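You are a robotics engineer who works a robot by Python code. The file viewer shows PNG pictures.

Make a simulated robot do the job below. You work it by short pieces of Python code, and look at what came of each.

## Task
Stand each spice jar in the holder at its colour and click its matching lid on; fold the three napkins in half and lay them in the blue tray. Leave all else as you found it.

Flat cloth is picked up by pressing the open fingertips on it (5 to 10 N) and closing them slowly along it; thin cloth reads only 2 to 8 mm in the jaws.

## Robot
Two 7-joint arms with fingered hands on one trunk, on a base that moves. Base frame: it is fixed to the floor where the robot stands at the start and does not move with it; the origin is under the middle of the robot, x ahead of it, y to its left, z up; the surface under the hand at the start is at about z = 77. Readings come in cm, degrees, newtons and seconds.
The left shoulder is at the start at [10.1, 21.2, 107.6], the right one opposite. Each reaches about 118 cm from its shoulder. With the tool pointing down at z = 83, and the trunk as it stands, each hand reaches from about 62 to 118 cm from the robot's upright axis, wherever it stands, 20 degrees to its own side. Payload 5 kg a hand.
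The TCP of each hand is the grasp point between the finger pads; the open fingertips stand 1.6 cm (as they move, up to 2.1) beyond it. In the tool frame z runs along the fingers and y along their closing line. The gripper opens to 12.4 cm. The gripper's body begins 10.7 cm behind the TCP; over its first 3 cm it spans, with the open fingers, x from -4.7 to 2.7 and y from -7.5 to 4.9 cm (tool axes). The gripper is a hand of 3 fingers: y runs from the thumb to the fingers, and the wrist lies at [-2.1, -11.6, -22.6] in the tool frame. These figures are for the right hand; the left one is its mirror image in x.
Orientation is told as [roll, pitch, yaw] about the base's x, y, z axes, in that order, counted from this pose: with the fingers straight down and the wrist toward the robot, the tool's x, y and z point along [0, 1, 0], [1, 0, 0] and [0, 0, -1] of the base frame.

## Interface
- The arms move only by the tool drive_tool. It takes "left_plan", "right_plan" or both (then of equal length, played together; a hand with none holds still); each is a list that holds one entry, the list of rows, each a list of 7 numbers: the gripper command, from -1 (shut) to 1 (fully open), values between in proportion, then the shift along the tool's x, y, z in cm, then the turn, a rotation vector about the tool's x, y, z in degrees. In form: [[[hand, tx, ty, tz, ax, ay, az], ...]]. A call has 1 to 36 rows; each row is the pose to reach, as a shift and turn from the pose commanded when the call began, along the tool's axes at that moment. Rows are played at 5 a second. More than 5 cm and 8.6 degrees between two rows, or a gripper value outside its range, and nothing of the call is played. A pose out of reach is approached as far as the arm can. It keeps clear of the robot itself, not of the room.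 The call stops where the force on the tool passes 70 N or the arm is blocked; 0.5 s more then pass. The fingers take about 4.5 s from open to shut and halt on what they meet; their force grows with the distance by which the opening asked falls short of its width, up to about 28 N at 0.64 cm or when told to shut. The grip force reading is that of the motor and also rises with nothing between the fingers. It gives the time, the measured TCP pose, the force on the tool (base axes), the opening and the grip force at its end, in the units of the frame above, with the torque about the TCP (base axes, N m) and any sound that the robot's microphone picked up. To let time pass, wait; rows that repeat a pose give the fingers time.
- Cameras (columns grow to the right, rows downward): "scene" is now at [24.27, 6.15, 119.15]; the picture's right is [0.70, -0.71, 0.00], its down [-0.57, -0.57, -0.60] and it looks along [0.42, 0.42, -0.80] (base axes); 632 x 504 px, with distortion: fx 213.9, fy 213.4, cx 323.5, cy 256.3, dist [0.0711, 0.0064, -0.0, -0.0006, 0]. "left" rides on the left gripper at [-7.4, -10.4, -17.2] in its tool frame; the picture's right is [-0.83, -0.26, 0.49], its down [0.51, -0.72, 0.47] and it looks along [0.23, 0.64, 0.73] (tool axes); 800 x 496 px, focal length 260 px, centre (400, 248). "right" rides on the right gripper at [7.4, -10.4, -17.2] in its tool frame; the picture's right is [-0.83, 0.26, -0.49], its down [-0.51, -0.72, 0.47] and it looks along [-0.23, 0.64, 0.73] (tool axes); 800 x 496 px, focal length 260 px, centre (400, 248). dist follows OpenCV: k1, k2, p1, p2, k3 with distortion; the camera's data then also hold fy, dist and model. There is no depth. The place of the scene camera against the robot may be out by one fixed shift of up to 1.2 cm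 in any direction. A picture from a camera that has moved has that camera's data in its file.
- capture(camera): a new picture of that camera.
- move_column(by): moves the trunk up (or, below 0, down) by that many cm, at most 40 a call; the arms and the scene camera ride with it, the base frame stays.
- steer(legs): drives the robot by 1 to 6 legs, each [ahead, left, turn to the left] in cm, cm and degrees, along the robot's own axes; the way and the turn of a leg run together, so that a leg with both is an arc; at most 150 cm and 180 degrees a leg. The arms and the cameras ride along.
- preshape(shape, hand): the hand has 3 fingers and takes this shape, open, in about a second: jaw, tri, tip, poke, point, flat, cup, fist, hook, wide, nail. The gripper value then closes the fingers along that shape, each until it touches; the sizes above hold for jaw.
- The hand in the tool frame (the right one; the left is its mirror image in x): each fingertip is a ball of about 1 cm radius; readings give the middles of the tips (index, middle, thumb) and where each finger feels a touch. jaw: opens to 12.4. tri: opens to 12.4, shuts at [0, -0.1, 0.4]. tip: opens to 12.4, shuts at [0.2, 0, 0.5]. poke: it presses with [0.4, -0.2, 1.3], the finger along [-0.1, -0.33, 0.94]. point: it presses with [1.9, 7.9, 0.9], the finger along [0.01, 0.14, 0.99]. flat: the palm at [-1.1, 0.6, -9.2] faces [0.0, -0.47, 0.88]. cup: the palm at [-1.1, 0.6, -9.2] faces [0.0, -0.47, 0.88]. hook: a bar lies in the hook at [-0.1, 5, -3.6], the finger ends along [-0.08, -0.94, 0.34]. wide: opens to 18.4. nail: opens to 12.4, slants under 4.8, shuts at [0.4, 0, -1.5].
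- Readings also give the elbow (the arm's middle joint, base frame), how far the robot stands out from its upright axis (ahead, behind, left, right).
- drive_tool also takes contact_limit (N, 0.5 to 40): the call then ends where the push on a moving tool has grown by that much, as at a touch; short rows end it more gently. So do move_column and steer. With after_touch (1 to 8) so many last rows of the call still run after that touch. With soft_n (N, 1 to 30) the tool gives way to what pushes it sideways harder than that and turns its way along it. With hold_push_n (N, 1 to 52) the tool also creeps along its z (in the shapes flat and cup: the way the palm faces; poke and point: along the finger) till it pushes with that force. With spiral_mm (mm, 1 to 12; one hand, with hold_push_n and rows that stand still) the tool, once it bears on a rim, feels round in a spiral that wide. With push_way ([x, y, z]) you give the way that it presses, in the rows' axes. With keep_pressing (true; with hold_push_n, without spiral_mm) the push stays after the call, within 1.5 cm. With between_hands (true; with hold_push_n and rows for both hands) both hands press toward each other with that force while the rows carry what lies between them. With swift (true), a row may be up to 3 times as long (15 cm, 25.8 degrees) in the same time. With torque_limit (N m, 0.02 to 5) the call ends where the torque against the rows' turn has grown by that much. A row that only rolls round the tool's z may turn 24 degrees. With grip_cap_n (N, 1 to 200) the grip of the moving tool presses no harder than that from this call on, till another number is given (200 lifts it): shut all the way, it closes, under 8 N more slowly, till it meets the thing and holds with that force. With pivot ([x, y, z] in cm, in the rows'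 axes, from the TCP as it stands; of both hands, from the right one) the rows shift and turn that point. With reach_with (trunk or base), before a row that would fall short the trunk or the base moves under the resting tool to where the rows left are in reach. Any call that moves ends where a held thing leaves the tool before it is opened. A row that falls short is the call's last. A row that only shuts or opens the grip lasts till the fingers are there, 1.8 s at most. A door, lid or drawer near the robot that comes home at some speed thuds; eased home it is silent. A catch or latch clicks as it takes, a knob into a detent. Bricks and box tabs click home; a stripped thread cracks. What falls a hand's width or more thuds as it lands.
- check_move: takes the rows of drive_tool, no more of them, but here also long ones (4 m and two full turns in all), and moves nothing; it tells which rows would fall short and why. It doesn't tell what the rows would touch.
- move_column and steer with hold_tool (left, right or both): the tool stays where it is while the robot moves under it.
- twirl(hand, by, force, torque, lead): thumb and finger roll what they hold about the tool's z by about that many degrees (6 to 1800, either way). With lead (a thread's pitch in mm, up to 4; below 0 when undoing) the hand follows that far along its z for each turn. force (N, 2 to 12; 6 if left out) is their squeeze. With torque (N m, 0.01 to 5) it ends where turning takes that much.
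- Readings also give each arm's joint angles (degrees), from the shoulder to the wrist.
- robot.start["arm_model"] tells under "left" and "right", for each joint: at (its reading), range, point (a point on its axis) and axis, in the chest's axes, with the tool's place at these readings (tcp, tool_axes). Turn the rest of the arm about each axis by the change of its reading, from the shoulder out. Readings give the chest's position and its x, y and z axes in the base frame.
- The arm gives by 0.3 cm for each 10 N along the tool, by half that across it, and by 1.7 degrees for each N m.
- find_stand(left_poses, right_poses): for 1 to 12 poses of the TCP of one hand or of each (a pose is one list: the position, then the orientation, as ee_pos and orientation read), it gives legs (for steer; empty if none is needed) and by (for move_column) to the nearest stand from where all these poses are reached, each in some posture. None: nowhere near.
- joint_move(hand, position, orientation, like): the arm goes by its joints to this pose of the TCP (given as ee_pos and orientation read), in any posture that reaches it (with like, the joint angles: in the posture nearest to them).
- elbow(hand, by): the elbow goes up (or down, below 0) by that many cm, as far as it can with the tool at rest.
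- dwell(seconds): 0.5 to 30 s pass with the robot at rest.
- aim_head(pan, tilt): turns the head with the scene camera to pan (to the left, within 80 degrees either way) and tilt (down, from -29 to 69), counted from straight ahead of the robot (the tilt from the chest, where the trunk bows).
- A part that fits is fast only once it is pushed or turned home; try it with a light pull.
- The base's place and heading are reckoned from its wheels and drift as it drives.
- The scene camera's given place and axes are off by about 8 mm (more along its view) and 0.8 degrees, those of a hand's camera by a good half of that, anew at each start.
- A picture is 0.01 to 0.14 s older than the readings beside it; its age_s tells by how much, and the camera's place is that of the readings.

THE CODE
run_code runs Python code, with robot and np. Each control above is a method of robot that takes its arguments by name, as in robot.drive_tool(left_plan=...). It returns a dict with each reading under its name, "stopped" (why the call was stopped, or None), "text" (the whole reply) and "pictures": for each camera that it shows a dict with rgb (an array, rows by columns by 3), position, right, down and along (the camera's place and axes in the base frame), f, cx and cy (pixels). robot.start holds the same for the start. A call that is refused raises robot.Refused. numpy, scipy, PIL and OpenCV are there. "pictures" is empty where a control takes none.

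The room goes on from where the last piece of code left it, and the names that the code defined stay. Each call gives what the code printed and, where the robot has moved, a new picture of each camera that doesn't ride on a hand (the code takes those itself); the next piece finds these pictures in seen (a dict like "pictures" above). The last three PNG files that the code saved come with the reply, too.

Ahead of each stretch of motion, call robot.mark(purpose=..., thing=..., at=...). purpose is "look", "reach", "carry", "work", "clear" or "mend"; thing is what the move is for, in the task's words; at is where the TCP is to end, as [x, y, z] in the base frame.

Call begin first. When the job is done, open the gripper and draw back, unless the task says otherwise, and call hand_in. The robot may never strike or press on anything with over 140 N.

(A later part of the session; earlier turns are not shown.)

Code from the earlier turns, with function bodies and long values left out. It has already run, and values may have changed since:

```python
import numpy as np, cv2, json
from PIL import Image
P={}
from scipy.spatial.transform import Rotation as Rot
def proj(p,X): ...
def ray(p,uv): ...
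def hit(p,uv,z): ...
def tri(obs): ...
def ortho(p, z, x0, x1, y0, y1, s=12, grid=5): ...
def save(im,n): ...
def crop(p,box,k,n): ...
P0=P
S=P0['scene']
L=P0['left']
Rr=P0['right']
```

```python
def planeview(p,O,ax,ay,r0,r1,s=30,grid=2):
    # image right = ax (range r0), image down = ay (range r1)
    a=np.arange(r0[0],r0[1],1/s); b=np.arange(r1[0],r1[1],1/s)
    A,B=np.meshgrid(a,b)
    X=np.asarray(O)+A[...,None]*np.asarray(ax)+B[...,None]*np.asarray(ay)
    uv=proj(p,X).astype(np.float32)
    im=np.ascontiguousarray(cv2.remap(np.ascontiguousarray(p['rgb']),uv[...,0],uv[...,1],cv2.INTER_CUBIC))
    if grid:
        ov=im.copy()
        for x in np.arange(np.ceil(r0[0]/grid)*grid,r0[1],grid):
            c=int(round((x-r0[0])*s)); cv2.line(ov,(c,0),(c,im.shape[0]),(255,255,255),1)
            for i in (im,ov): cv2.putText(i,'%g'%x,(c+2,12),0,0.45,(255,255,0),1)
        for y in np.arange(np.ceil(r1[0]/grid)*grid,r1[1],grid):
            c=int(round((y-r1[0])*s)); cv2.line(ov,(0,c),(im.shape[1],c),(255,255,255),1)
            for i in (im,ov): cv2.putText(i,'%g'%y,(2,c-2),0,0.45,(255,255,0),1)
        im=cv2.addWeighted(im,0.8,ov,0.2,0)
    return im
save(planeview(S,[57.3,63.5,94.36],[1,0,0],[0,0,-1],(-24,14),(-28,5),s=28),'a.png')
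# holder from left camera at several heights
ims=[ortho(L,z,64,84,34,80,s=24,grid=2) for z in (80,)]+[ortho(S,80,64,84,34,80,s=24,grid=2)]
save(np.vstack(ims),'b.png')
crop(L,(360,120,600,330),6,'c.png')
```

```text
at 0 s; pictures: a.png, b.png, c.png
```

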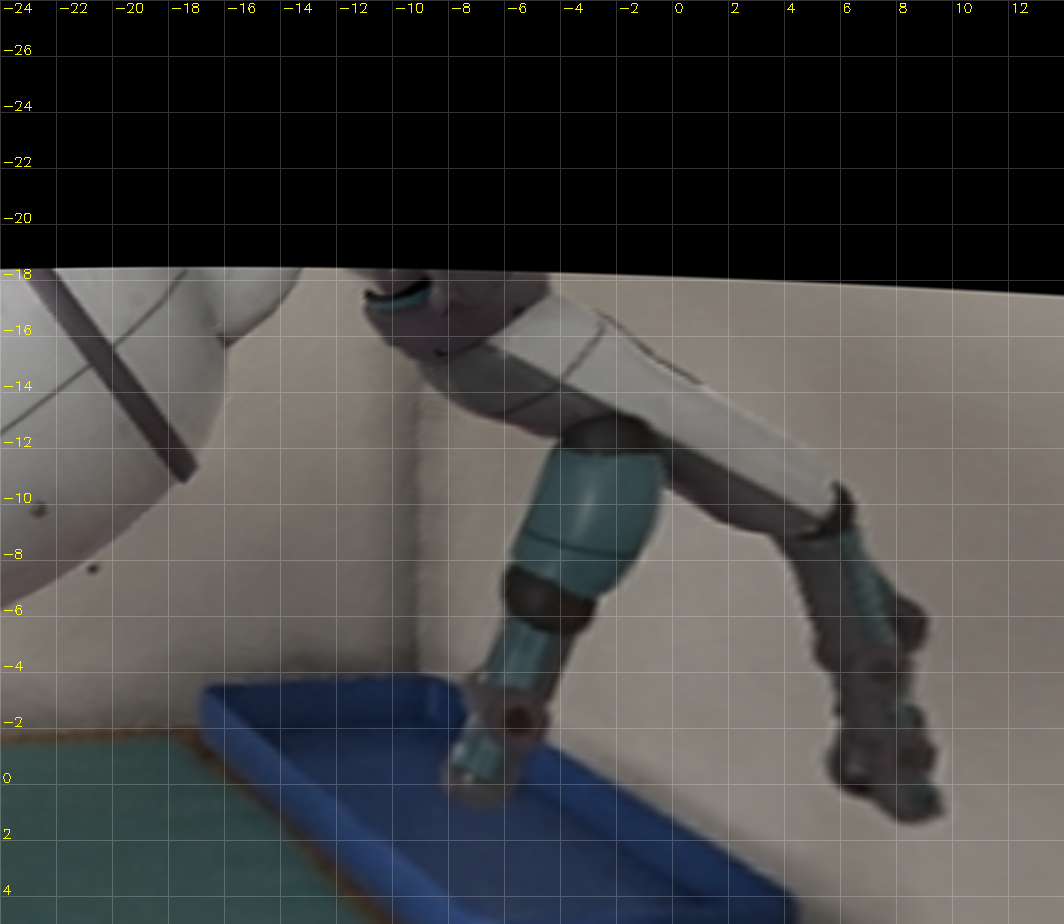

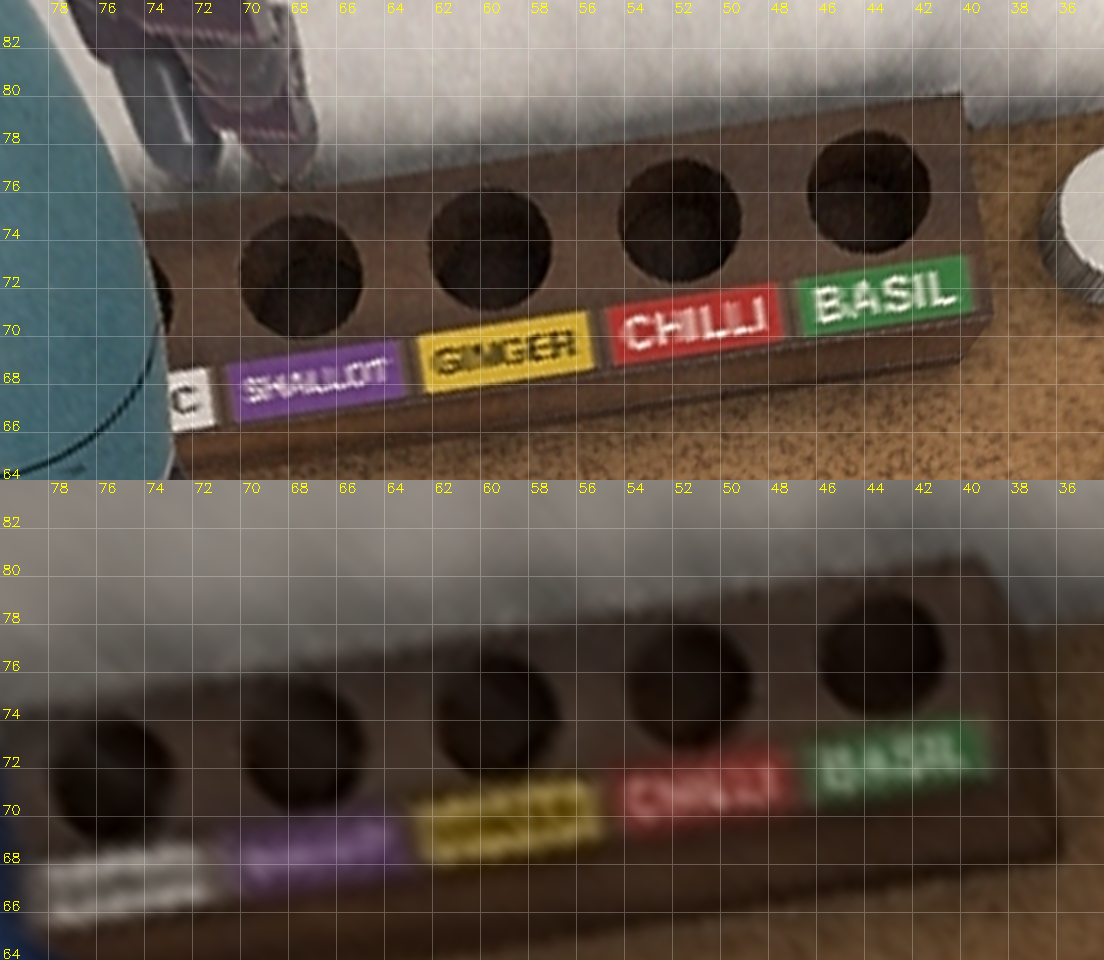

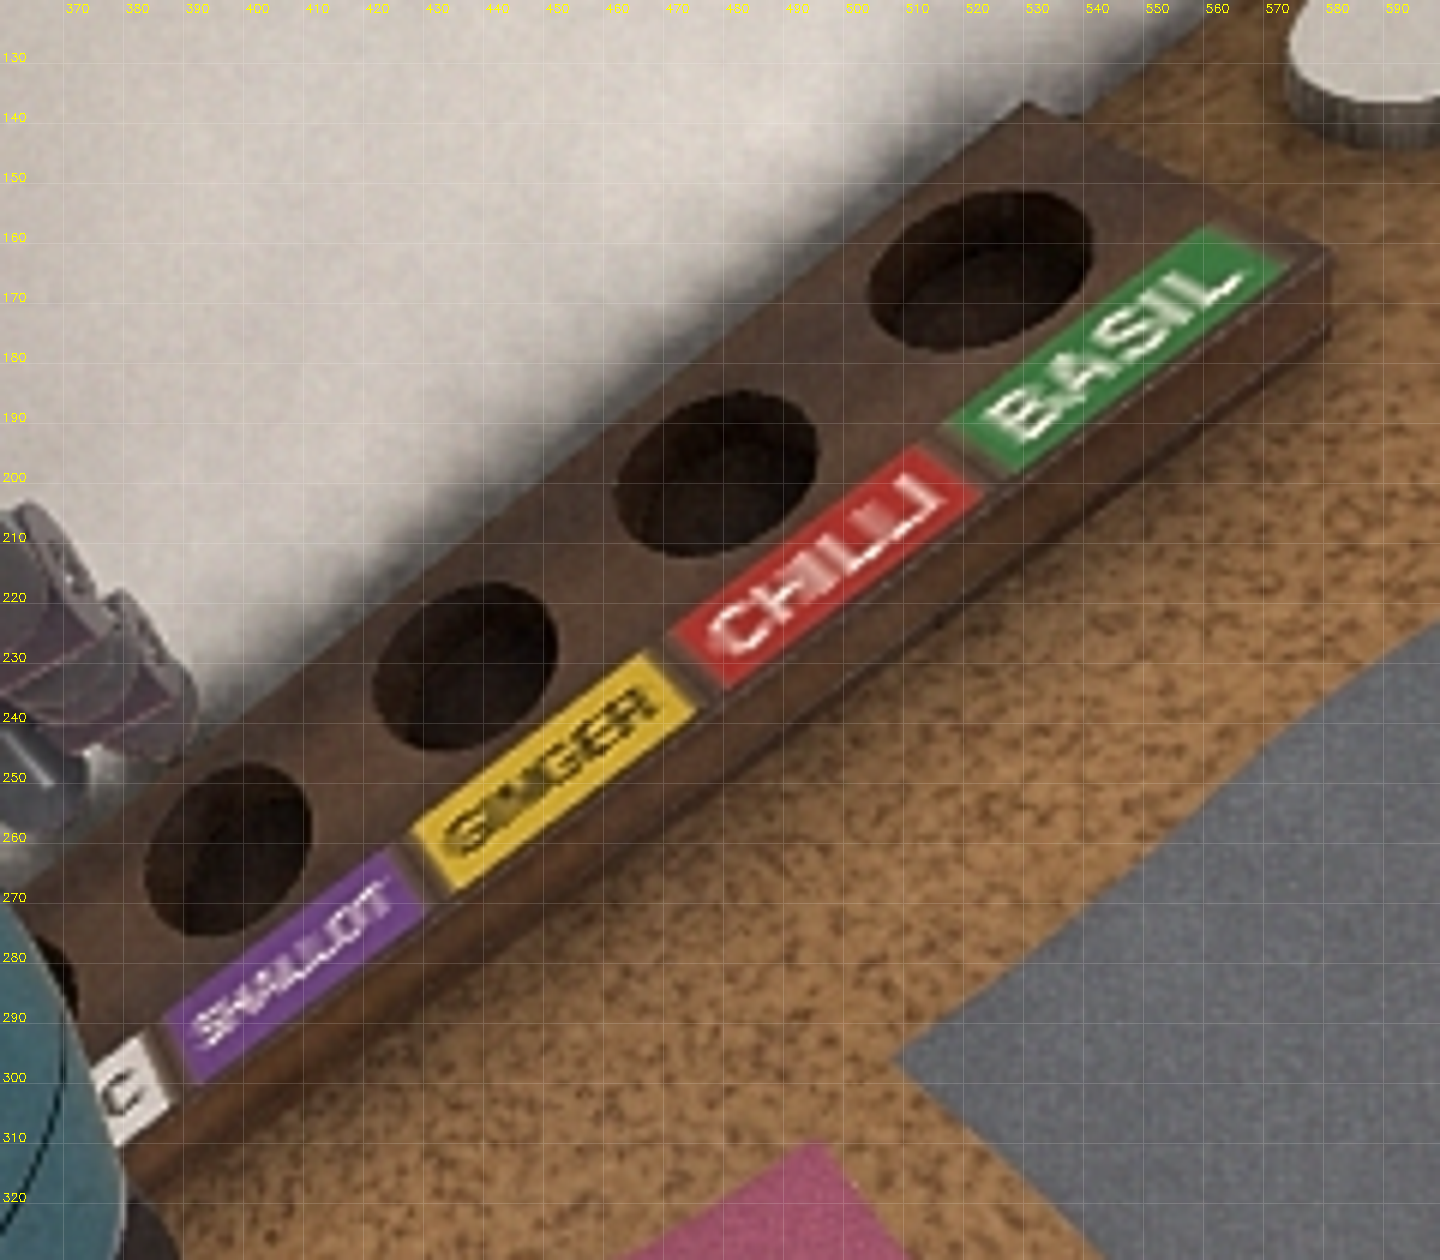

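```python
TH=np.radians(8.7); U=np.array([np.cos(TH),np.sin(TH),0]); V=np.array([-np.sin(TH),np.cos(TH),0]); Z=np.array([0,0,1.])
def uv_(X): X=np.asarray(X); return np.round([X@U,X@V,X[2]],2)
for z in (77,79,81,83): print('corner',uv_(hit(S,(218,107),z)))
print('scene back edge',uv_(hit(S,(459,208),77)),uv_(hit(S,(376,179),77)))
print('left back edge',uv_(hit(L,(560,119),77)),uv_(hit(L,(645,57),77)))
print('right back edge',uv_(hit(Rr,(100,158),77)),uv_(hit(Rr,(265,226),77)))
print('holes',[uv_(hit(L,q,80)) for q in [(523,164.7),(478.7,198.3),(437,230.5),(397.3,261)]])
def enh(im):
    g=cv2.GaussianBlur(im.astype(np.float32).mean(2),(0,0),3)
    g=np.log(g+5); g=g-cv2.GaussianBlur(g,(0,0),40)
    return np.clip(128+g*900,0,255).astype(np.uint8)
ims=[]
for p,u in ((L,86.5),(Rr,84.3),(S,87.3)):
    im=planeview(p,U*u+Z*77,-V,-Z,(-50,10),(-30,2),s=12,grid=0)
    ims.append(np.hstack([im,np.repeat(enh(im)[...,None],3,2)]))
save(np.vstack(ims),'a.png')
# arm model
AM=robot.start['arm_model']
R0=np.array([[0,1,0],[1,0,0],[0,0,-1.]]).T
def Rof(o): return Rot.from_euler('xyz',o,degrees=True).as_matrix()@R0
def Oof(R): return Rot.from_matrix(R@R0.T).as_euler('xyz',degrees=True)
def fk(h,q):
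    m=AM[h]; R=np.eye(3); t=np.zeros(3); pts=[]
    for i in range(7):
        a=np.array(m['axis'][i]); a=a/np.linalg.norm(a); p=np.array(m['point'][i])
        pts.append(R@p+t)
        Ri=Rot.from_rotvec(a*np.radians(q[i]-m['at'][i])).as_matrix()
        t=R@(p-Ri@p)+t; R=R@Ri
    return R@np.array(m['tcp'])+t, R@np.array(m['tool_axes']).T, np.array(pts)
print(fk('left',[0]*7))
for yaw in (-55,):
  for pos in ([45.5,11.7,83],[44.5,24.2,83],[78,21,83],[71,76,84],[75.5,44,84],[52.5,13.7,78.5]):
    r=robot.find_stand(left_poses=[pos+[0,0,yaw]]); print(pos,yaw,r['text'] if r else None)
ps=[[45.5,11.7,83,0,0,-40],[44.5,24.2,83,0,0,-40],[78,21,83,0,0,-55],[71,76,84,0,0,-55],[71,76,92,0,0,-55],[75.5,44,84,0,0,-55],[52.5,13.7,78.5,0,0,-40]]
print(robot.find_stand(left_poses=ps))
```

```text
corner [ 91.38 111.47  77.  ]
corner [ 88.22 106.3   79.  ]
corner [ 85.07 101.12  81.  ]
corner [81.92 95.95 83.  ]
scene back edge [86.95 -0.14 77.  ] [86.31 25.72 77.  ]
left back edge [87.11 20.49 77.  ] [86.3   5.81 77.  ]
right back edge [84.05 23.34 77.  ] [84.12  1.09 77.  ]
holes [array([81.62, 31.82, 80.  ]), array([81.75, 39.77, 80.  ]), array([81.78, 47.75, 80.  ]), array([81.84, 55.74, 80.  ])]
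(array([  -2.32785179,   19.02678816, -116.98379864]), array([[-7.39462040e-05,  7.98691600e-01, -6.01811141e-01],
       [ 1.00000650e+00,  7.36034833e-05, -1.72611178e-04],
       [-1.08400099e-04, -6.01717628e-01, -7.98713754e-01]]), array([[  2.        ,  12.79      ,   0.        ],
       [  2.        ,  21.17      ,   0.        ],
       [  2.00362341,  21.17142961, -14.35504736],
       [  5.58986356,  21.17486888, -47.84368529],
       [  1.99663665,  21.17054995, -61.97619043],
       [  1.99740147,  21.16840298, -92.00830649],
       [  1.99713383,  21.16765552, -97.50552391]]))
[45.5, 11.7, 83] -55 legs: [[-7.5, 0.0, 0.0]]
by: 0.0
[44.5, 24.2, 83] -55 legs: []
by: 10.0
[78, 21, 83] -55 legs: []
by: 0.0
[71, 76, 84] -55 legs: [[7.5, 15.0, 0.0]]
by: 0.0
[75.5, 44, 84] -55 legs: []
by: 0.0
[52.5, 13.7, 78.5] -55 legs: []
by: 0.0
{'stopped': None, 'text': 'legs: [[-7.5, 30.0, 0.0]]\nby: 0.0', 'legs': [[-7.5, 30.0, 0.0]], 'by': 0.0, 'pictures': {}}
at 0 s; pictures: scene, a.png
```

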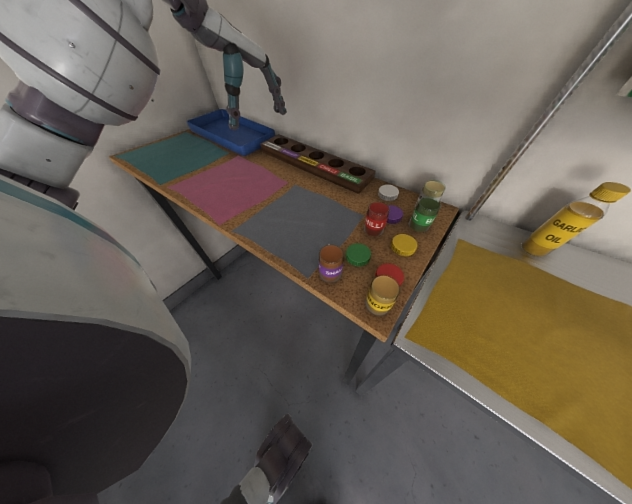

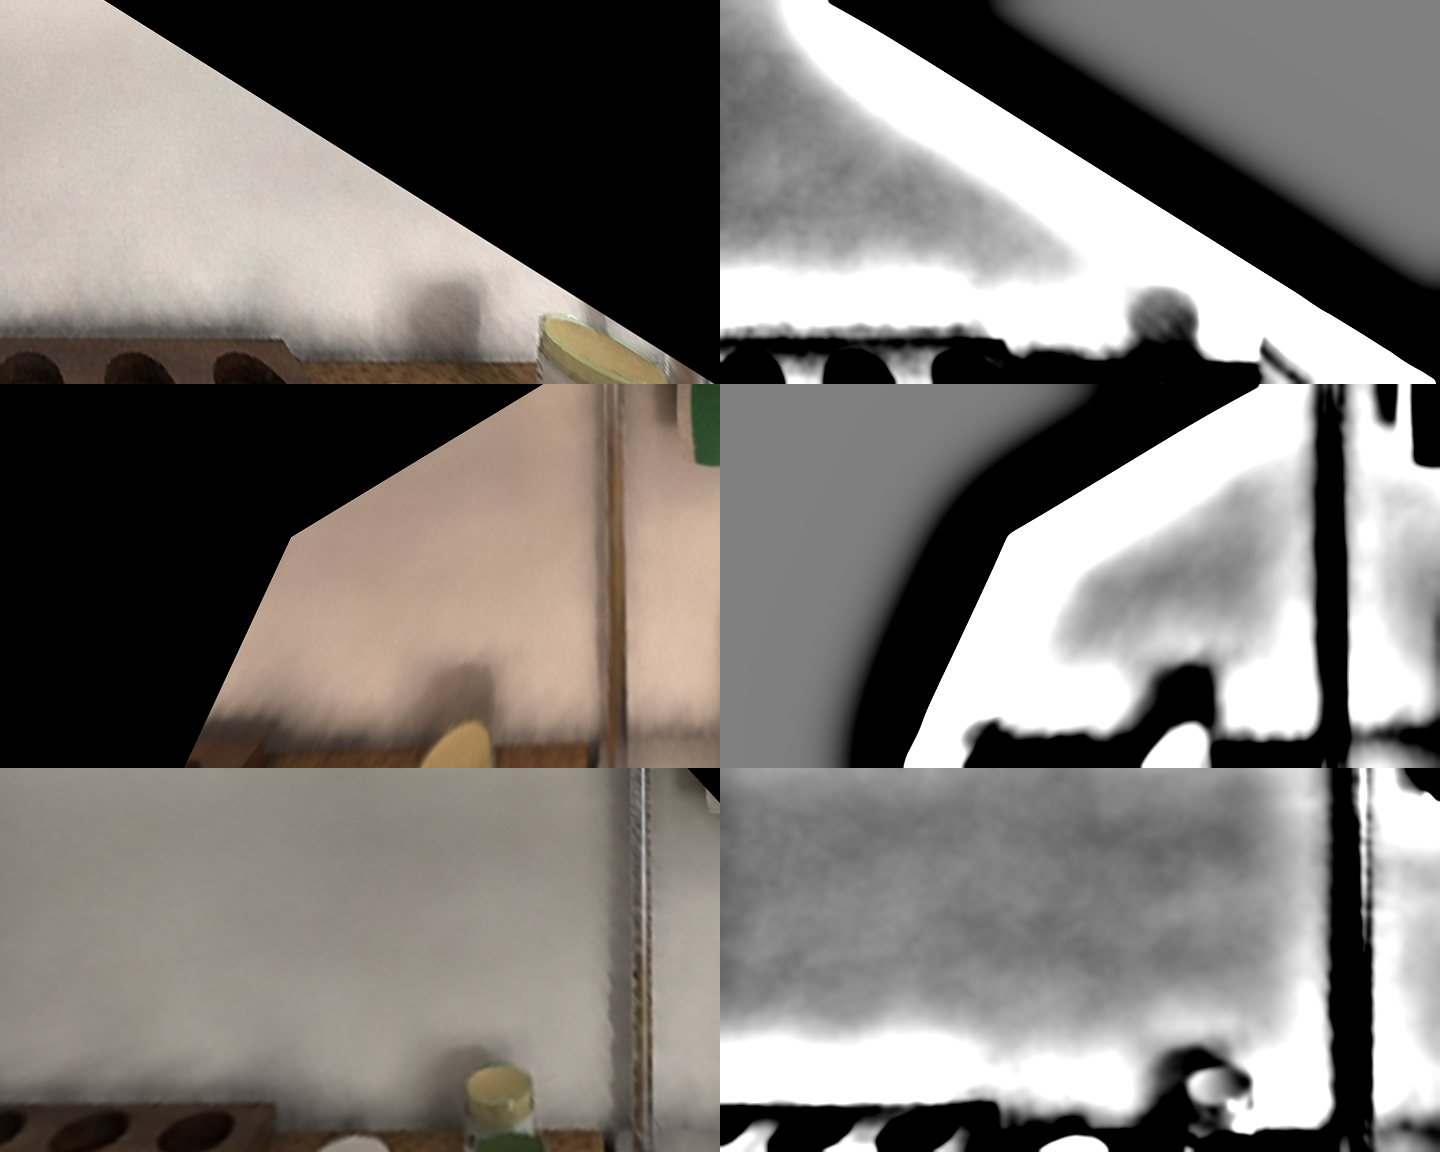

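```python
from scipy.optimize import least_squares
def chest_of(r): return np.array(r['chest position']),np.array(r['chest axes']).T
def chest_at(bx,by,hd,dz=0,r=None):
    Rz=Rot.from_euler('z',hd,degrees=True).as_matrix()
    c,A=chest_of(robot.start); c=c-np.array([-0.11,0.26,0])+[0,0,dz]
    return Rz@c+[bx,by,0],Rz@A
def fkw(h,q,ch):
    t,R,pts=fk(h,q); c,A=ch
    return A@t+c,A@R,pts@A.T+c
def swivel(pts,h):
    s,e,w=pts[1],pts[3],pts[5]; n=(w-s)/np.linalg.norm(w-s); d=(e-s)-n*((e-s)@n)
    dn=-Z+n*n[2]; dn/=np.linalg.norm(dn); out=np.cross(n,dn)*(1 if h=='left' else -1)
    return np.degrees(np.arctan2(d@out,d@dn))   # 0 = elbow down, 90 = out
def ik(h,pos,R,ch,q0,sw=None):
    rg=np.array(AM[h]['range'])
    def f(q):
        t,Rq,pts=fkw(h,q,ch)
        e=[*(t-pos),*(Rot.from_matrix(Rq@R.T).as_rotvec()*50)]
        e+= [(swivel(pts,h)-sw)*0.02] if sw is not None else list((q-q0)*0.002)
        return e
    s=least_squares(f,np.clip(q0,rg[:,0]+.1,rg[:,1]-.1),bounds=(rg[:,0],rg[:,1]))
    t,Rq,pts=fkw(h,s.x,ch)
    return s.x,np.linalg.norm(s.fun[:6]),pts
np.set_printoptions(precision=2,suppress=True,linewidth=170)
qL=np.array(robot.start['left_joint angles']);qR=np.array(robot.start['right_joint angles'])
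ch=chest_of(robot.start)
print(swivel(fkw('left',qL,ch)[2],'left'),swivel(fkw('right',qR,ch)[2],'right'))
def Rl(yaw,lean=0,pitch=0): return Rof([lean,pitch,yaw])
print(Rl(-62,7)[:,2],Rl(-62,7)[:,2]@U)
T={'ginger':[45.5,11.7,83],'shallot':[44.5,24.2,83],'garlic':[78,21,83],'hole5':[71,76,84],'hole5up':[71,76,92],'hole1':[75.5,44,84],'redlid':[52.5,13.7,78.7],'greenlid':[52.3,22.7,78.7],'whitelid':[76,31.3,78.7]}
for st in [(-10,30,8,0),(-10,30,8,12)]:
    ch=chest_at(*st); print(st)
    for n,pos in T.items():
        for sw in (55,80):
            q,e,pts=ik('left',np.array(pos),Rl(-62,7),ch,qL,sw)
            print(n,sw,q.round(0),round(e,2),'sw',round(swivel(pts,'left')),'elbow',uv_(pts[3]).round(0))
```

```text
51.50490615588591 83.08047821007915
[ 0.11  0.06 -0.99] 0.11502040227460154
(-10, 30, 8, 0)
ginger 55 [ 96.   7. -67. 120.  47. -90.  23.] 0.0 sw 55 elbow [47. 54. 85.]
ginger 80 [117.  13. -84. 120.  56. -72.  37.] 0.0 sw 80 elbow [ 52.  58. 100.]
shallot 55 [ 92.  22. -60. 131.  53. -89.  18.] 0.0 sw 55 elbow [44. 66. 83.]
shallot 80 [115.  29. -82. 131.  60. -70.  31.] 0.0 sw 80 elbow [ 48.  72. 100.]
garlic 55 [106.   6. -59.  74.  63. -72. -15.] 0.0 sw 55 elbow [51. 54. 92.]
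garlic 80 [120.  11. -81.  74.  80. -58. -10.] 0.0 sw 80 elbow [ 53.  57. 102.]
hole5 55 [ 95.  46. -38.  79.  87. -83. -52.] 0.0 sw 55 elbow [37. 85. 92.]
hole5 80 [115.  55. -73.  79. 106. -67. -54.] 0.0 sw 80 elbow [ 35.  89. 103.]
hole5up 55 [103.  47. -40.  78.  90. -87. -49.] 0.0 sw 55 elbow [38. 85. 96.]
hole5up 80 [124.  55. -76.  78. 109. -71. -52.] 0.0 sw 80 elbow [ 36.  89. 107.]
hole1 55 [101.  27. -51.  86.  73. -77. -26.] 0.0 sw 55 elbow [46. 70. 91.]
hole1 80 [118.  34. -78.  86.  89. -60. -23.] 0.0 sw 80 elbow [ 47.  75. 102.]
redlid 55 [ 95.  10. -66. 112.  47. -82.  14.] 0.0 sw 55 elbow [46. 57. 84.]
redlid 80 [114.  15. -86. 112.  56. -65.  28.] 0.0 sw 80 elbow [51. 60. 98.]
greenlid 55 [ 92.  20. -61. 119.  52. -82.  10.] 0.0 sw 55 elbow [44. 65. 83.]
greenlid 80 [113.  26. -84. 119.  59. -64.  23.] 0.0 sw 80 elbow [49. 69. 98.]
whitelid 55 [100.  17. -56.  83.  65. -72. -19.] 0.0 sw 55 elbow [48. 62. 89.]
whitelid 80 [116.  23. -81.  83.  81. -56. -14.] 0.0 sw 80 elbow [ 50.  66. 100.]
(-10, 30, 8, 12)
ginger 55 [ 89.  11. -74. 117.  38. -80.  20.] 0.0 sw 55 elbow [43. 57. 91.]
ginger 80 [110.  13. -93. 117.  45. -65.  38.] 0.0 sw 80 elbow [ 50.  59. 106.]
shallot 55 [ 83.  25. -66. 128.  42. -79.  13.] 0.0 sw 55 elbow [39. 69. 90.]
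shallot 80 [107.  30. -90. 128.  46. -63.  31.] 0.0 sw 80 elbow [ 46.  72. 105.]
garlic 55 [ 99.   7. -62.  71.  60. -64. -19.] 0.0 sw 55 elbow [48. 54. 99.]
garlic 80 [112.  11. -85.  71.  76. -50. -12.] 0.0 sw 80 elbow [ 52.  57. 108.]
hole5 55 [ 86.  44. -35.  76.  83. -77. -58.] 0.0 sw 55 elbow [35. 83. 98.]
hole5 80 [103.  53. -69.  76. 103. -61. -59.] 0.0 sw 80 elbow [ 35.  88. 108.]
hole5up 55 [ 92.  46. -36.  78.  86. -81. -54.] 0.0 sw 55 elbow [ 36.  84. 102.]
hole5up 80 [111.  55. -71.  78. 105. -65. -55.] 0.0 sw 80 elbow [ 35.  89. 112.]
hole1 55 [ 93.  26. -52.  83.  68. -69. -30.] 0.0 sw 55 elbow [43. 70. 97.]
hole1 80 [110.  33. -80.  83.  84. -53. -26.] 0.0 sw 80 elbow [ 46.  74. 108.]
redlid 55 [ 87.  13. -72. 108.  40. -72.  12.] 0.0 sw 55 elbow [43. 59. 90.]
redlid 80 [107.  15. -93. 108.  47. -58.  28.] 0.0 sw 80 elbow [ 50.  61. 104.]
greenlid 55 [ 84.  22. -67. 115.  43. -72.   6.] 0.0 sw 55 elbow [40. 67. 90.]
greenlid 80 [105.  26. -91. 115.  49. -56.  23.] 0.0 sw 80 elbow [ 47.  69. 103.]
whitelid 55 [ 93.  16. -59.  78.  62. -64. -24.] 0.0 sw 55 elbow [45. 62. 95.]
whitelid 80 [108.  21. -84.  78.  77. -48. -17.] 0.0 sw 80 elbow [ 49.  65. 106.]
at 0 s; pictures: none, as the robot has not moved
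```

```python
KEYS=['ee_pos','orientation','contact_force','moment','width','grasp_force','joint angles','elbow']
def show(r,hs=('left',)):
    print('t',r['clock'],'stopped:',r['stopped'])
    for h in hs: print(' ',h,*[f"{k}={r.get(h+'_'+k)}" for k in KEYS])
    known=set(robot.start.keys())
    for k,v in r.items():
        if k not in known: print('   +',k,v)
robot.mark(purpose='reach',thing='spice jars: take a stand before the table',at=[57.3,63.5,94.4])
r=robot.move_column(by=15,hold_tool='both'); print(r['text'])
```

```text
clock: 2.9
left_ee_pos: [57.32, 63.51, 94.26]
left_orientation: [0.0, -0.2, -0.2]
left_contact_force: [0.1, 0.0, 0.2]
left_moment: [0.01, 0.03, 0.01]
left_width: 12.35
left_grasp_force: 0.0
left_shape: jaw
left_fingertips: [[-0.83, 7.06, 0.42], [1.63, 7.08, 0.46], [0.0, -7.27, 0.17]]
left_joint angles: [18.5, 56.4, 34.1, 109.8, 63.0, -81.4, -0.7]
left_elbow: [6.11, 62.1, 97.08]
right_ee_pos: [68.89, -4.04, 101.0]
right_orientation: [-0.1, 0.1, 0.3]
right_contact_force: [0.5, 0.1, 0.0]
right_moment: [-0.01, 0.09, 0.0]
right_width: 12.38
right_grasp_force: 0.1
right_shape: jaw
right_fingertips: [[0.86, 7.08, 0.39], [-1.57, 7.22, 0.47], [0.0, -7.23, 0.16]]
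right_joint angles: [116.3, 39.8, -85.2, 120.5, 53.7, -87.3, 79.9]
right_elbow: [46.6, -49.11, 120.59]
trunk travel left (down, up): [-41.5, 14.9]
robot x, y, heading: [-0.12, 0.26, -0.0]
stands out: [79.0, 27.0, 73.0, 57.0]
chest position: [5.83, -0.02, 122.9]
chest axes: [[0.8773, 0.0, -0.48], [0.0001, 1.0, 0.0], [0.48, -0.0001, 0.8773]]
head pan, tilt: [44.8, 53.3]
at 3 s; pictures: scene
```

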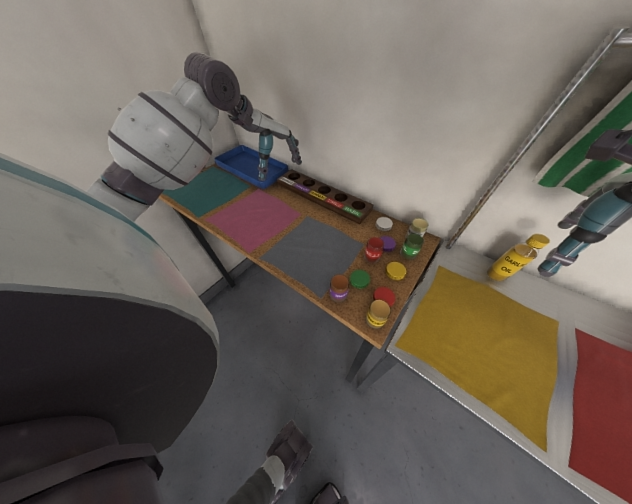

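```python
P1={c:robot.capture(camera=c)['pictures'][c] for c in ('scene','left','right')}
r=robot.steer(legs=[[-7,28,8]],hold_tool='both'); print(r['text'])
r=robot.aim_head(pan=2,tilt=50)
last=r
P2={c:robot.capture(camera=c)['pictures'][c] for c in ('scene','left','right')}
print({k:v for k,v in P2['scene'].items() if k!='rgb'})
save(P2['left']['rgb'],'l.png');save(P2['right']['rgb'],'r.png')
```

```text
clock: 9.4
left_ee_pos: [57.53, 63.35, 94.34]
left_orientation: [0.1, -0.1, -0.3]
left_contact_force: [0.3, -0.2, 0.0]
left_moment: [0.02, 0.03, 0.0]
left_width: 12.35
left_grasp_force: 0.1
left_shape: jaw
left_fingertips: [[-0.83, 7.06, 0.42], [1.63, 7.08, 0.46], [0.0, -7.27, 0.17]]
left_joint angles: [60.2, 43.1, -20.3, 119.0, 41.5, -91.7, 27.4]
left_elbow: [12.9, 83.9, 93.72]
right_ee_pos: [68.85, -4.3, 101.04]
right_orientation: [0.1, -0.1, 0.0]
right_contact_force: [0.1, 0.2, -0.2]
right_moment: [-0.03, 0.01, -0.01]
right_width: 12.38
right_grasp_force: 0.0
right_shape: jaw
right_fingertips: [[0.86, 7.08, 0.39], [-1.57, 7.22, 0.47], [0.0, -7.23, 0.16]]
right_joint angles: [111.5, 74.5, -80.4, 111.8, 62.1, -67.7, 49.7]
right_elbow: [23.5, -35.0, 121.0]
trunk travel left (down, up): [-41.8, 14.5]
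robot x, y, heading: [-8.93, 27.59, 7.8]
stands out: [82.0, 26.0, 62.0, 75.0]
chest position: [-3.19, 28.28, 123.29]
chest axes: [[0.8714, 0.1185, -0.476], [-0.1346, 0.9909, 0.0002], [0.4717, 0.0639, 0.8794]]
head pan, tilt: [44.8, 53.3]
{'position': array([ 14.09,  30.98, 135.4 ]), 'right': array([ 0.17, -0.99,  0.  ]), 'down': array([-0.75, -0.13, -0.64]), 'along': array([ 0.63,  0.11, -0.77]), 'f': 213.9, 'cx': 323.5, 'cy': 256.3, 'fy': 213.4, 'dist': array([ 0.07,  0.01, -0.  , -0.  ,  0.  ]), 'model': 'radial', 'age_s': 0.105}
at 11 s; pictures: scene, l.png, r.png
```

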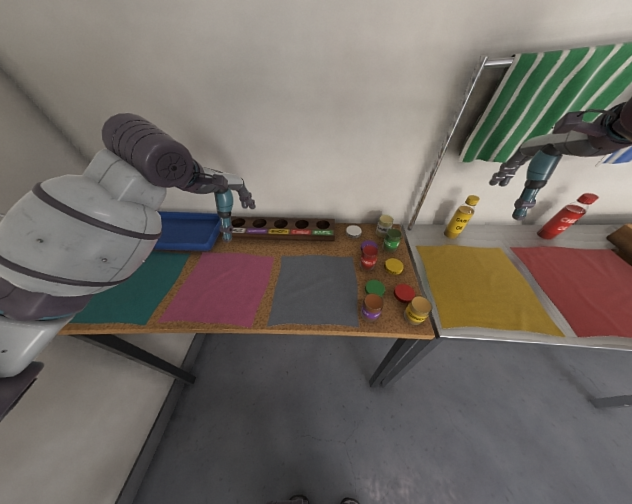

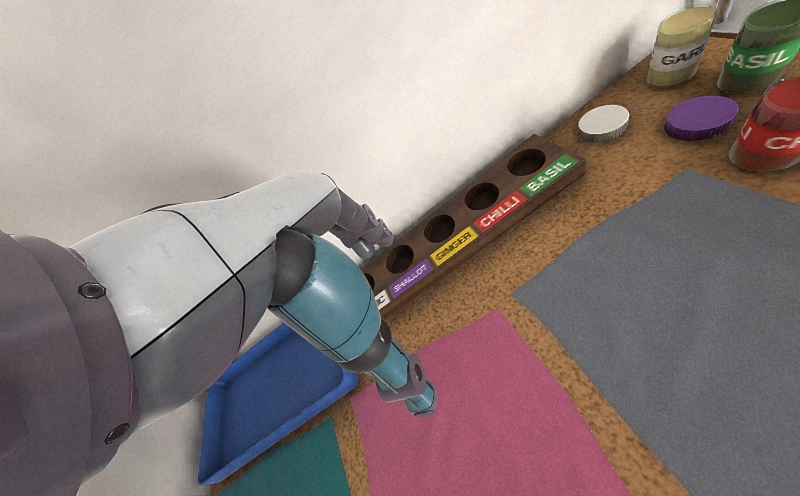

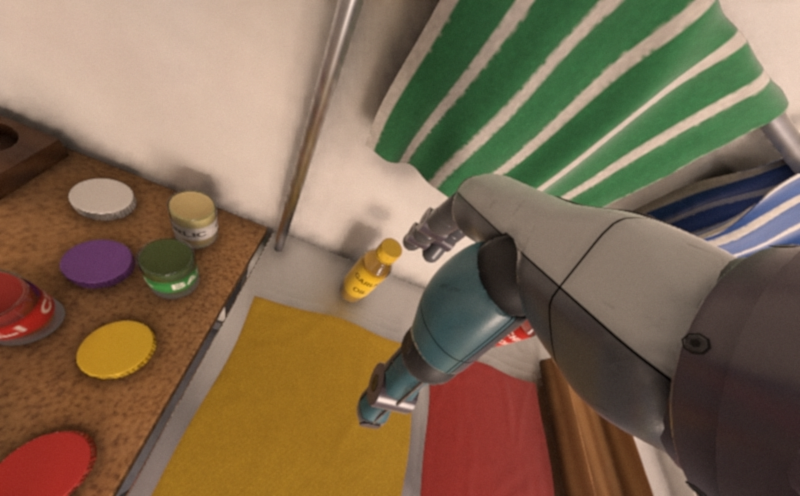

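```python
from scipy.spatial.transform import Slerp
from scipy.ndimage import gaussian_filter1d
cmd={}; grip={'left':1.0,'right':1.0}; LOG=[]
def G(w): return float(np.clip(2*w/12.4-1,-1,1))
def sync(r,hs=('left','right')):
    for h in hs: cmd[h]=(np.array(r[h+'_ee_pos'],float),Rof(r[h+'_orientation']))
sync(last)
def dense(h,wps,rnd=2.0):
    # wps: list of (pos,R,g); None keeps the former value
    p,R=cmd[h]; g=grip[h]; W=[(p,R,g)]
    for w in wps:
        w=list(w)+[None]*(3-len(w))
        p=p if w[0] is None else np.array(w[0],float); R=R if w[1] is None else w[1]; g=g if w[2] is None else w[2]
        W.append((p,R,g))
    return W
def timing(Ws,step,rstep,rnd,n=None,gstep=0.1,ease=True):
    K=len(Ws[0]); d=np.zeros(K-1)
    for W in Ws:
        for i in range(K-1):
            a=np.degrees(Rot.from_matrix(W[i][1].T@W[i+1][1]).magnitude())
            d[i]=max(d[i],np.linalg.norm(W[i+1][0]-W[i][0])/step,a/rstep,abs(W[i+1][2]-W[i][2])/gstep,1e-3)
    s=np.r_[0,np.cumsum(d)]; tot=s[-1]
    if n is None: n=max(1,int(np.ceil(tot+(1.5 if ease and tot>1.5 else 0))))
    t=np.arange(1,n+1)/n
    if ease and n>=4:
        v=np.ones(n); v[0]=.5; v[-1]=.35; v[-2]=.75; t=np.cumsum(v)/v.sum()
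    ss=np.linspace(0,tot,400); out=[]
    for W in Ws:
        Pp=np.array([w[0] for w in W]); D=np.stack([np.interp(ss,s,Pp[:,k]) for k in range(3)],1)
        if rnd>0 and K>2:
            sig=rnd/step/tot*400; m=int(min(399,4*sig+1))
            E=np.vstack([2*D[0]-D[m:0:-1],D,2*D[-1]-D[-2:-m-2:-1]]); D=gaussian_filter1d(E,sig,axis=0,mode='nearest')[m:m+400]
            D[-1]=Pp[-1]
        sl=Slerp(s,Rot.from_matrix([w[1] for w in W]))
        tt=np.clip(t*tot,0,tot)
        out.append([(np.array([np.interp(x,ss,D[:,k]) for k in range(3)]),sl(x).as_matrix(),float(np.interp(x,s,[w[2] for w in W]))) for x in tt])
    return out
def torows(h,seq):
    p0,R0_=cmd[h]
    return [[float(g),*map(float,R0_.T@(p-p0)),*map(float,np.degrees(Rot.from_matrix(R0_.T@R).as_rotvec()))] for p,R,g in seq]
def play(seqs,check=False,quiet=False,**kw):
    global last
    plans={h+'_plan':[torows(h,s)] for h,s in seqs.items()}
    if check:
        r=robot.check_move(**plans); print(r['text']); return r
    r=robot.drive_tool(**plans,**kw); last=r; LOG.append(r)
    for h,s in seqs.items():
        grip[h]=s[-1][2]
        err=np.linalg.norm(np.array(r[h+'_ee_pos'])-s[-1][0])
        if r['stopped'] or 'hold_push_n' in kw or err>0.6: sync(r,[h])
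        else: cmd[h]=(s[-1][0],s[-1][1])
        if not quiet: print(h,'target',s[-1][0],Oof(s[-1][1]),'rows',len(s),'err %.2f'%err)
    if not quiet: show(r,list(seqs))
    return r
def go(left=None,right=None,step=3.5,rstep=7,rnd=1.5,n=None,hold=0,gstep=0.1,ease=True,**kw):
    hs=[h for h,w in (('left',left),('right',right)) if w is not None]
    Ws=[dense(h,{'left':left,'right':right}[h]) for h in hs]
    out=timing(Ws,step,rstep,rnd,n,gstep,ease)
    return play({h:o+[o[-1]]*hold for h,o in zip(hs,out)},**kw)
PIC={}
def snap(name,c='left',out=None):
    r=robot.capture(camera=c); p=r['pictures'][c]; p['cam']=c
    if c!='scene':
        p['tcp']=np.array(last[c+'_ee_pos']); p['R']=Rof(last[c+'_orientation']); p['tips']=np.array(last[c+'_fingertips'])
    PIC[name]=p
    if out: save(p['rgb'],out)
    return p
snap('L0');snap('R0','right');snap('S0','scene')
go(left=[([64,50,97],Rl(-35,4),G(10)),([73,26,95],Rl(-61,7),G(8))],check=True)
robot.mark(purpose='reach',thing='garlic jar',at=[77.5,21,83.5])
go(left=[([63,56,96],Rl(-28,3),G(10.5))])
snap('L1',out='l.png')
```

```text
every row is in reach
left fingertips at the last pose, as now bent (base frame): [[75.7, 19.4, 94.5], [77.9, 20.6, 94.7], [69.6, 32.3, 94.8]]
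left target [63. 56. 96.] [  3.   0. -28.] rows 6 err 0.07
t 12.5 stopped: None
  left ee_pos=[62.96, 55.97, 96.05] orientation=[3.3, 0.0, -27.9] contact_force=[0.1, -0.2, 0.2] moment=[0.03, 0.02, 0.0] width=10.48 grasp_force=0.0 joint angles=[70.5, 37.2, -27.8, 109.7, 52.6, -87.4, 3.3] elbow=[20.29, 80.71, 95.41]
   + left joints allow a turn about the tool's z of [190.0, -70.0]
at 12 s; pictures: scene, l.png
```

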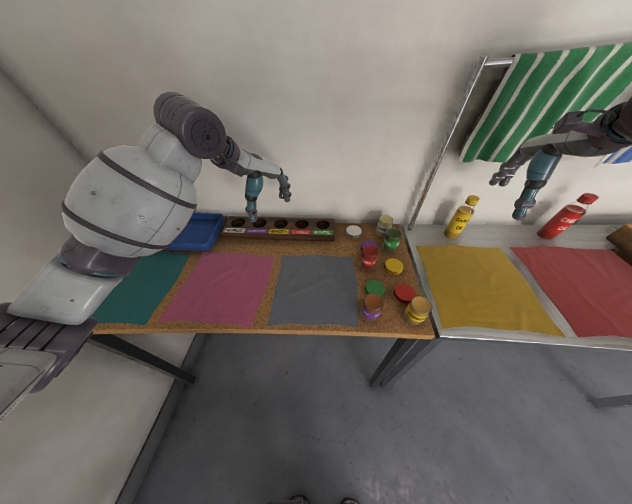

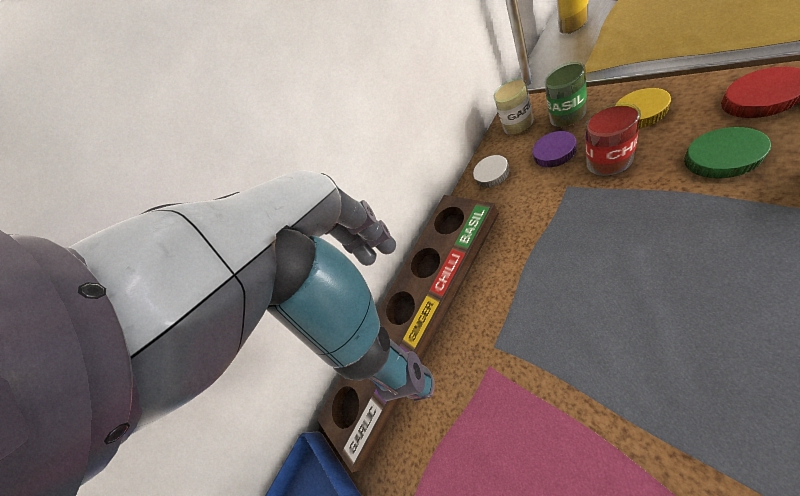

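```python
go(left=[([73.5,26,94],Rl(-61,7),G(8))])
snap('L2',out='l.png')
```

```text
left target [73.5 26.  94. ] [  7.   0. -61.] rows 11 err 0.05
t 15.1 stopped: None
  left ee_pos=[73.53, 25.98, 94.03] orientation=[7.0, 0.3, -61.0] contact_force=[0.1, -0.2, 0.4] moment=[0.04, 0.02, 0.0] width=8.06 grasp_force=0.1 joint angles=[85.2, 9.7, -45.0, 83.8, 53.9, -80.9, -20.4] elbow=[35.72, 60.6, 98.39]
   + left joints allow a turn about the tool's z of [150.0, -120.0]
at 15 s; pictures: scene, l.png
```

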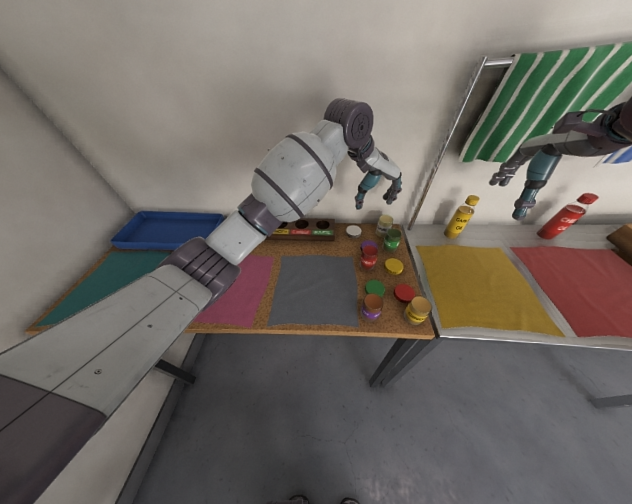

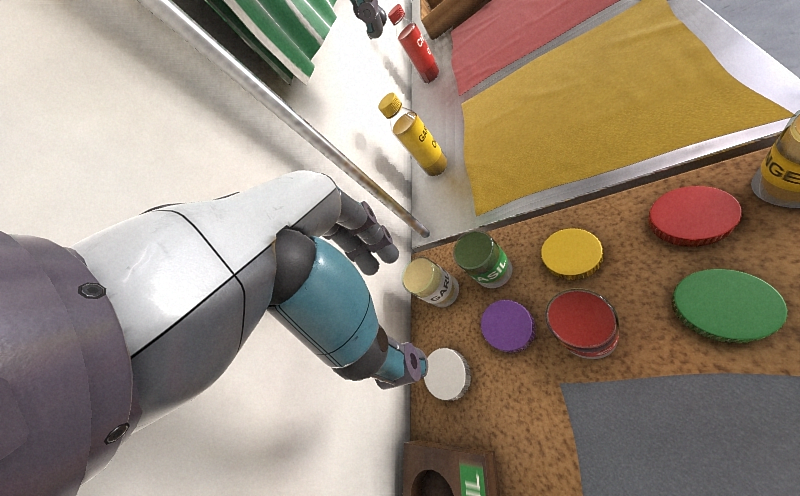

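```python
from scipy.ndimage import map_coordinates
CAL={'left':np.zeros(6),'right':np.zeros(6),'scene':np.zeros(6)}
def cal(p,c=None):
    c=CAL[p['cam']] if c is None else c
    M=np.array([p['right'],p['down'],p['along']]).T
    u_,s_,vt=np.linalg.svd(M); M=u_@vt
    M2=M@Rot.from_rotvec(np.radians(c[3:])).as_matrix()
    q=dict(p); q['position']=p['position']+M@c[:3]; q['right'],q['down'],q['along']=M2.T
    return q
def rays(p,uv):
    uv=np.asarray(uv,float); x=(uv[:,0]-p['cx'])/p['f']; y=(uv[:,1]-p['cy'])/p.get('fy',p['f'])
    if 'dist' in p:
        k1,k2,p1,p2,k3=p['dist']; xd,yd=x,y
        for i in range(15):
            r2=x*x+y*y; s=1+k1*r2+k2*r2*r2
            x=(xd-(2*p1*x*y+p2*(r2+2*x*x)))/s; y=(yd-(p1*(r2+2*y*y)+2*p2*x*y))/s
    return x[:,None]*p['right']+y[:,None]*p['down']+p['along']
def hits(p,uv,z):
    d=rays(p,uv); return p['position']+d*((z-p['position'][2])/d[:,2])[:,None]
def samp(p,X):
    uv=proj(p,X); im=p['rgb'].astype(np.float32)
    return np.stack([map_coordinates(im[...,k],[uv[...,1],uv[...,0]],order=1,mode='nearest') for k in range(3)],-1),uv
def circ(p,c,r,z,win=0.8,angs=None,sign=0,it=3,fixr=False):
    c=np.array(c[:2],float); A=np.radians(np.arange(0,360,5) if angs is None else np.asarray(angs))
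    D=np.stack([np.cos(A),np.sin(A)],1)
    for k in range(it):
        w=win if k==0 else max(0.25,win/2**k)
        rr=r+np.linspace(-w,w,41)
        X=np.concatenate([c+rr[None,:,None]*D[:,None,:],np.full((len(A),41,1),z)],-1)
        col,uv=samp(p,X)
        g=gaussian_filter1d(col,0.06/(2*w/40),axis=1,order=1,mode='nearest')
        m=np.linalg.norm(g,axis=2) if sign==0 else sign*g.sum(2)
        j=m.argmax(1); ii=np.arange(len(A)); pts=X[ii,j,:2]; px=uv[ii,j]
        ok=(j>0)&(j<40)&(px[:,0]>1)&(px[:,1]>1)&(px[:,0]<p['rgb'].shape[1]-2)&(px[:,1]<p['rgb'].shape[0]-2)
        f=lambda v:np.linalg.norm(pts[ok]-v[:2],axis=1)-(r if fixr else v[2])
        s=least_squares(f,[*c,r],loss='cauchy',f_scale=0.05); c=s.x[:2]; r=r if fixr else s.x[2]
    good=ok&(np.abs(np.linalg.norm(pts-c,axis=1)-r)<0.1)
    return c,r,px[good]
def drawc(im,p,c,r,z,k=1,off=(0,0),col=(0,255,255)):
    A=np.linspace(0,2*np.pi,40); uv=proj(p,np.stack([c[0]+r*np.cos(A),c[1]+r*np.sin(A),np.full(40,z)],1))
    for q in uv: cv2.circle(im,tuple(int(round(t)) for t in ((q-off+.5)*k)),1,col,-1)
seeds={'L0':{'white':(604,121),'purple':(702,113),'h1':(526,162),'h2':(481,197),'h3':(439,228),'h4':(399,259)},
'L1':{'white':(491,168),'purple':(555,146),'green':(728,148),'red':(766,88),'h1':(449,220),'h2':(426,262),'h3':(401,308),'h5':(346,407)},
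'L2':{'white':(446,374),'purple':(507,326),'green':(730,304),'red':(695,213),'yellow':(572,252)}}
OBS=[];tiles=[]
for n,sd in seeds.items():
    p=cal(PIC[n])
    for o,uv in sd.items():
        hole=o[0]=='h'; z=80 if hole else 78.4
        c0=hit(p,uv,z); c,r,px=circ(p,c0,2.55 if hole else 2.8,z,win=0.5,sign=1 if hole else 0)
        print(n,o,c,round(r,2),len(px)); OBS.append((n,o,px))
        b=(int(uv[0])-60,int(uv[1])-45); im=np.array(Image.fromarray(p['rgb']).crop((*b,b[0]+120,b[1]+90)).resize((360,270),Image.BICUBIC))
        for q in px: cv2.circle(im,tuple(int(t) for t in (q-b+.5)*3),1,(0,255,255),-1)
        tiles.append(im)
def sheet(tiles,nc,name):
    t=list(tiles)+[np.zeros_like(tiles[0])]*((-len(tiles))%nc)
    save(np.vstack([np.hstack(t[i:i+nc]) for i in range(0,len(t),nc)]),name)
sheet(tiles,5,'a.png')
crop(PIC['L2'],(340,200,640,420),5,'b.png')
```

```text
L0 white [76.84 31.23] 2.87 70
L0 purple [69.34 25.2 ] 2.86 71
L0 h1 [76.24 43.16] 2.59 72
L0 h2 [75.13 51.07] 2.59 72
L0 h3 [74.02 59.01] 2.59 70
L0 h4 [72.9  66.92] 2.59 71
L1 white [77.07 30.9 ] 2.9 71
L1 purple [69.56 24.84] 2.88 69
L1 green [52.3 22.6] 2.85 71
L1 red [52.32 14.06] 2.83 53
L1 h1 [76.45 42.86] 2.6 72
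L1 h2 [75.32 50.8 ] 2.6 72
L1 h3 [74.18 58.75] 2.6 72
L1 h5 [71.9  74.62] 2.6 72
L2 white [77.09 30.88] 2.88 65
L2 purple [69.61 24.77] 2.87 69
L2 green [52.42 22.49] 2.84 72
L2 red [52.42 13.94] 2.83 71
L2 yellow [62.41 16.52] 2.86 71
at 15 s; pictures: a.png, b.png
```

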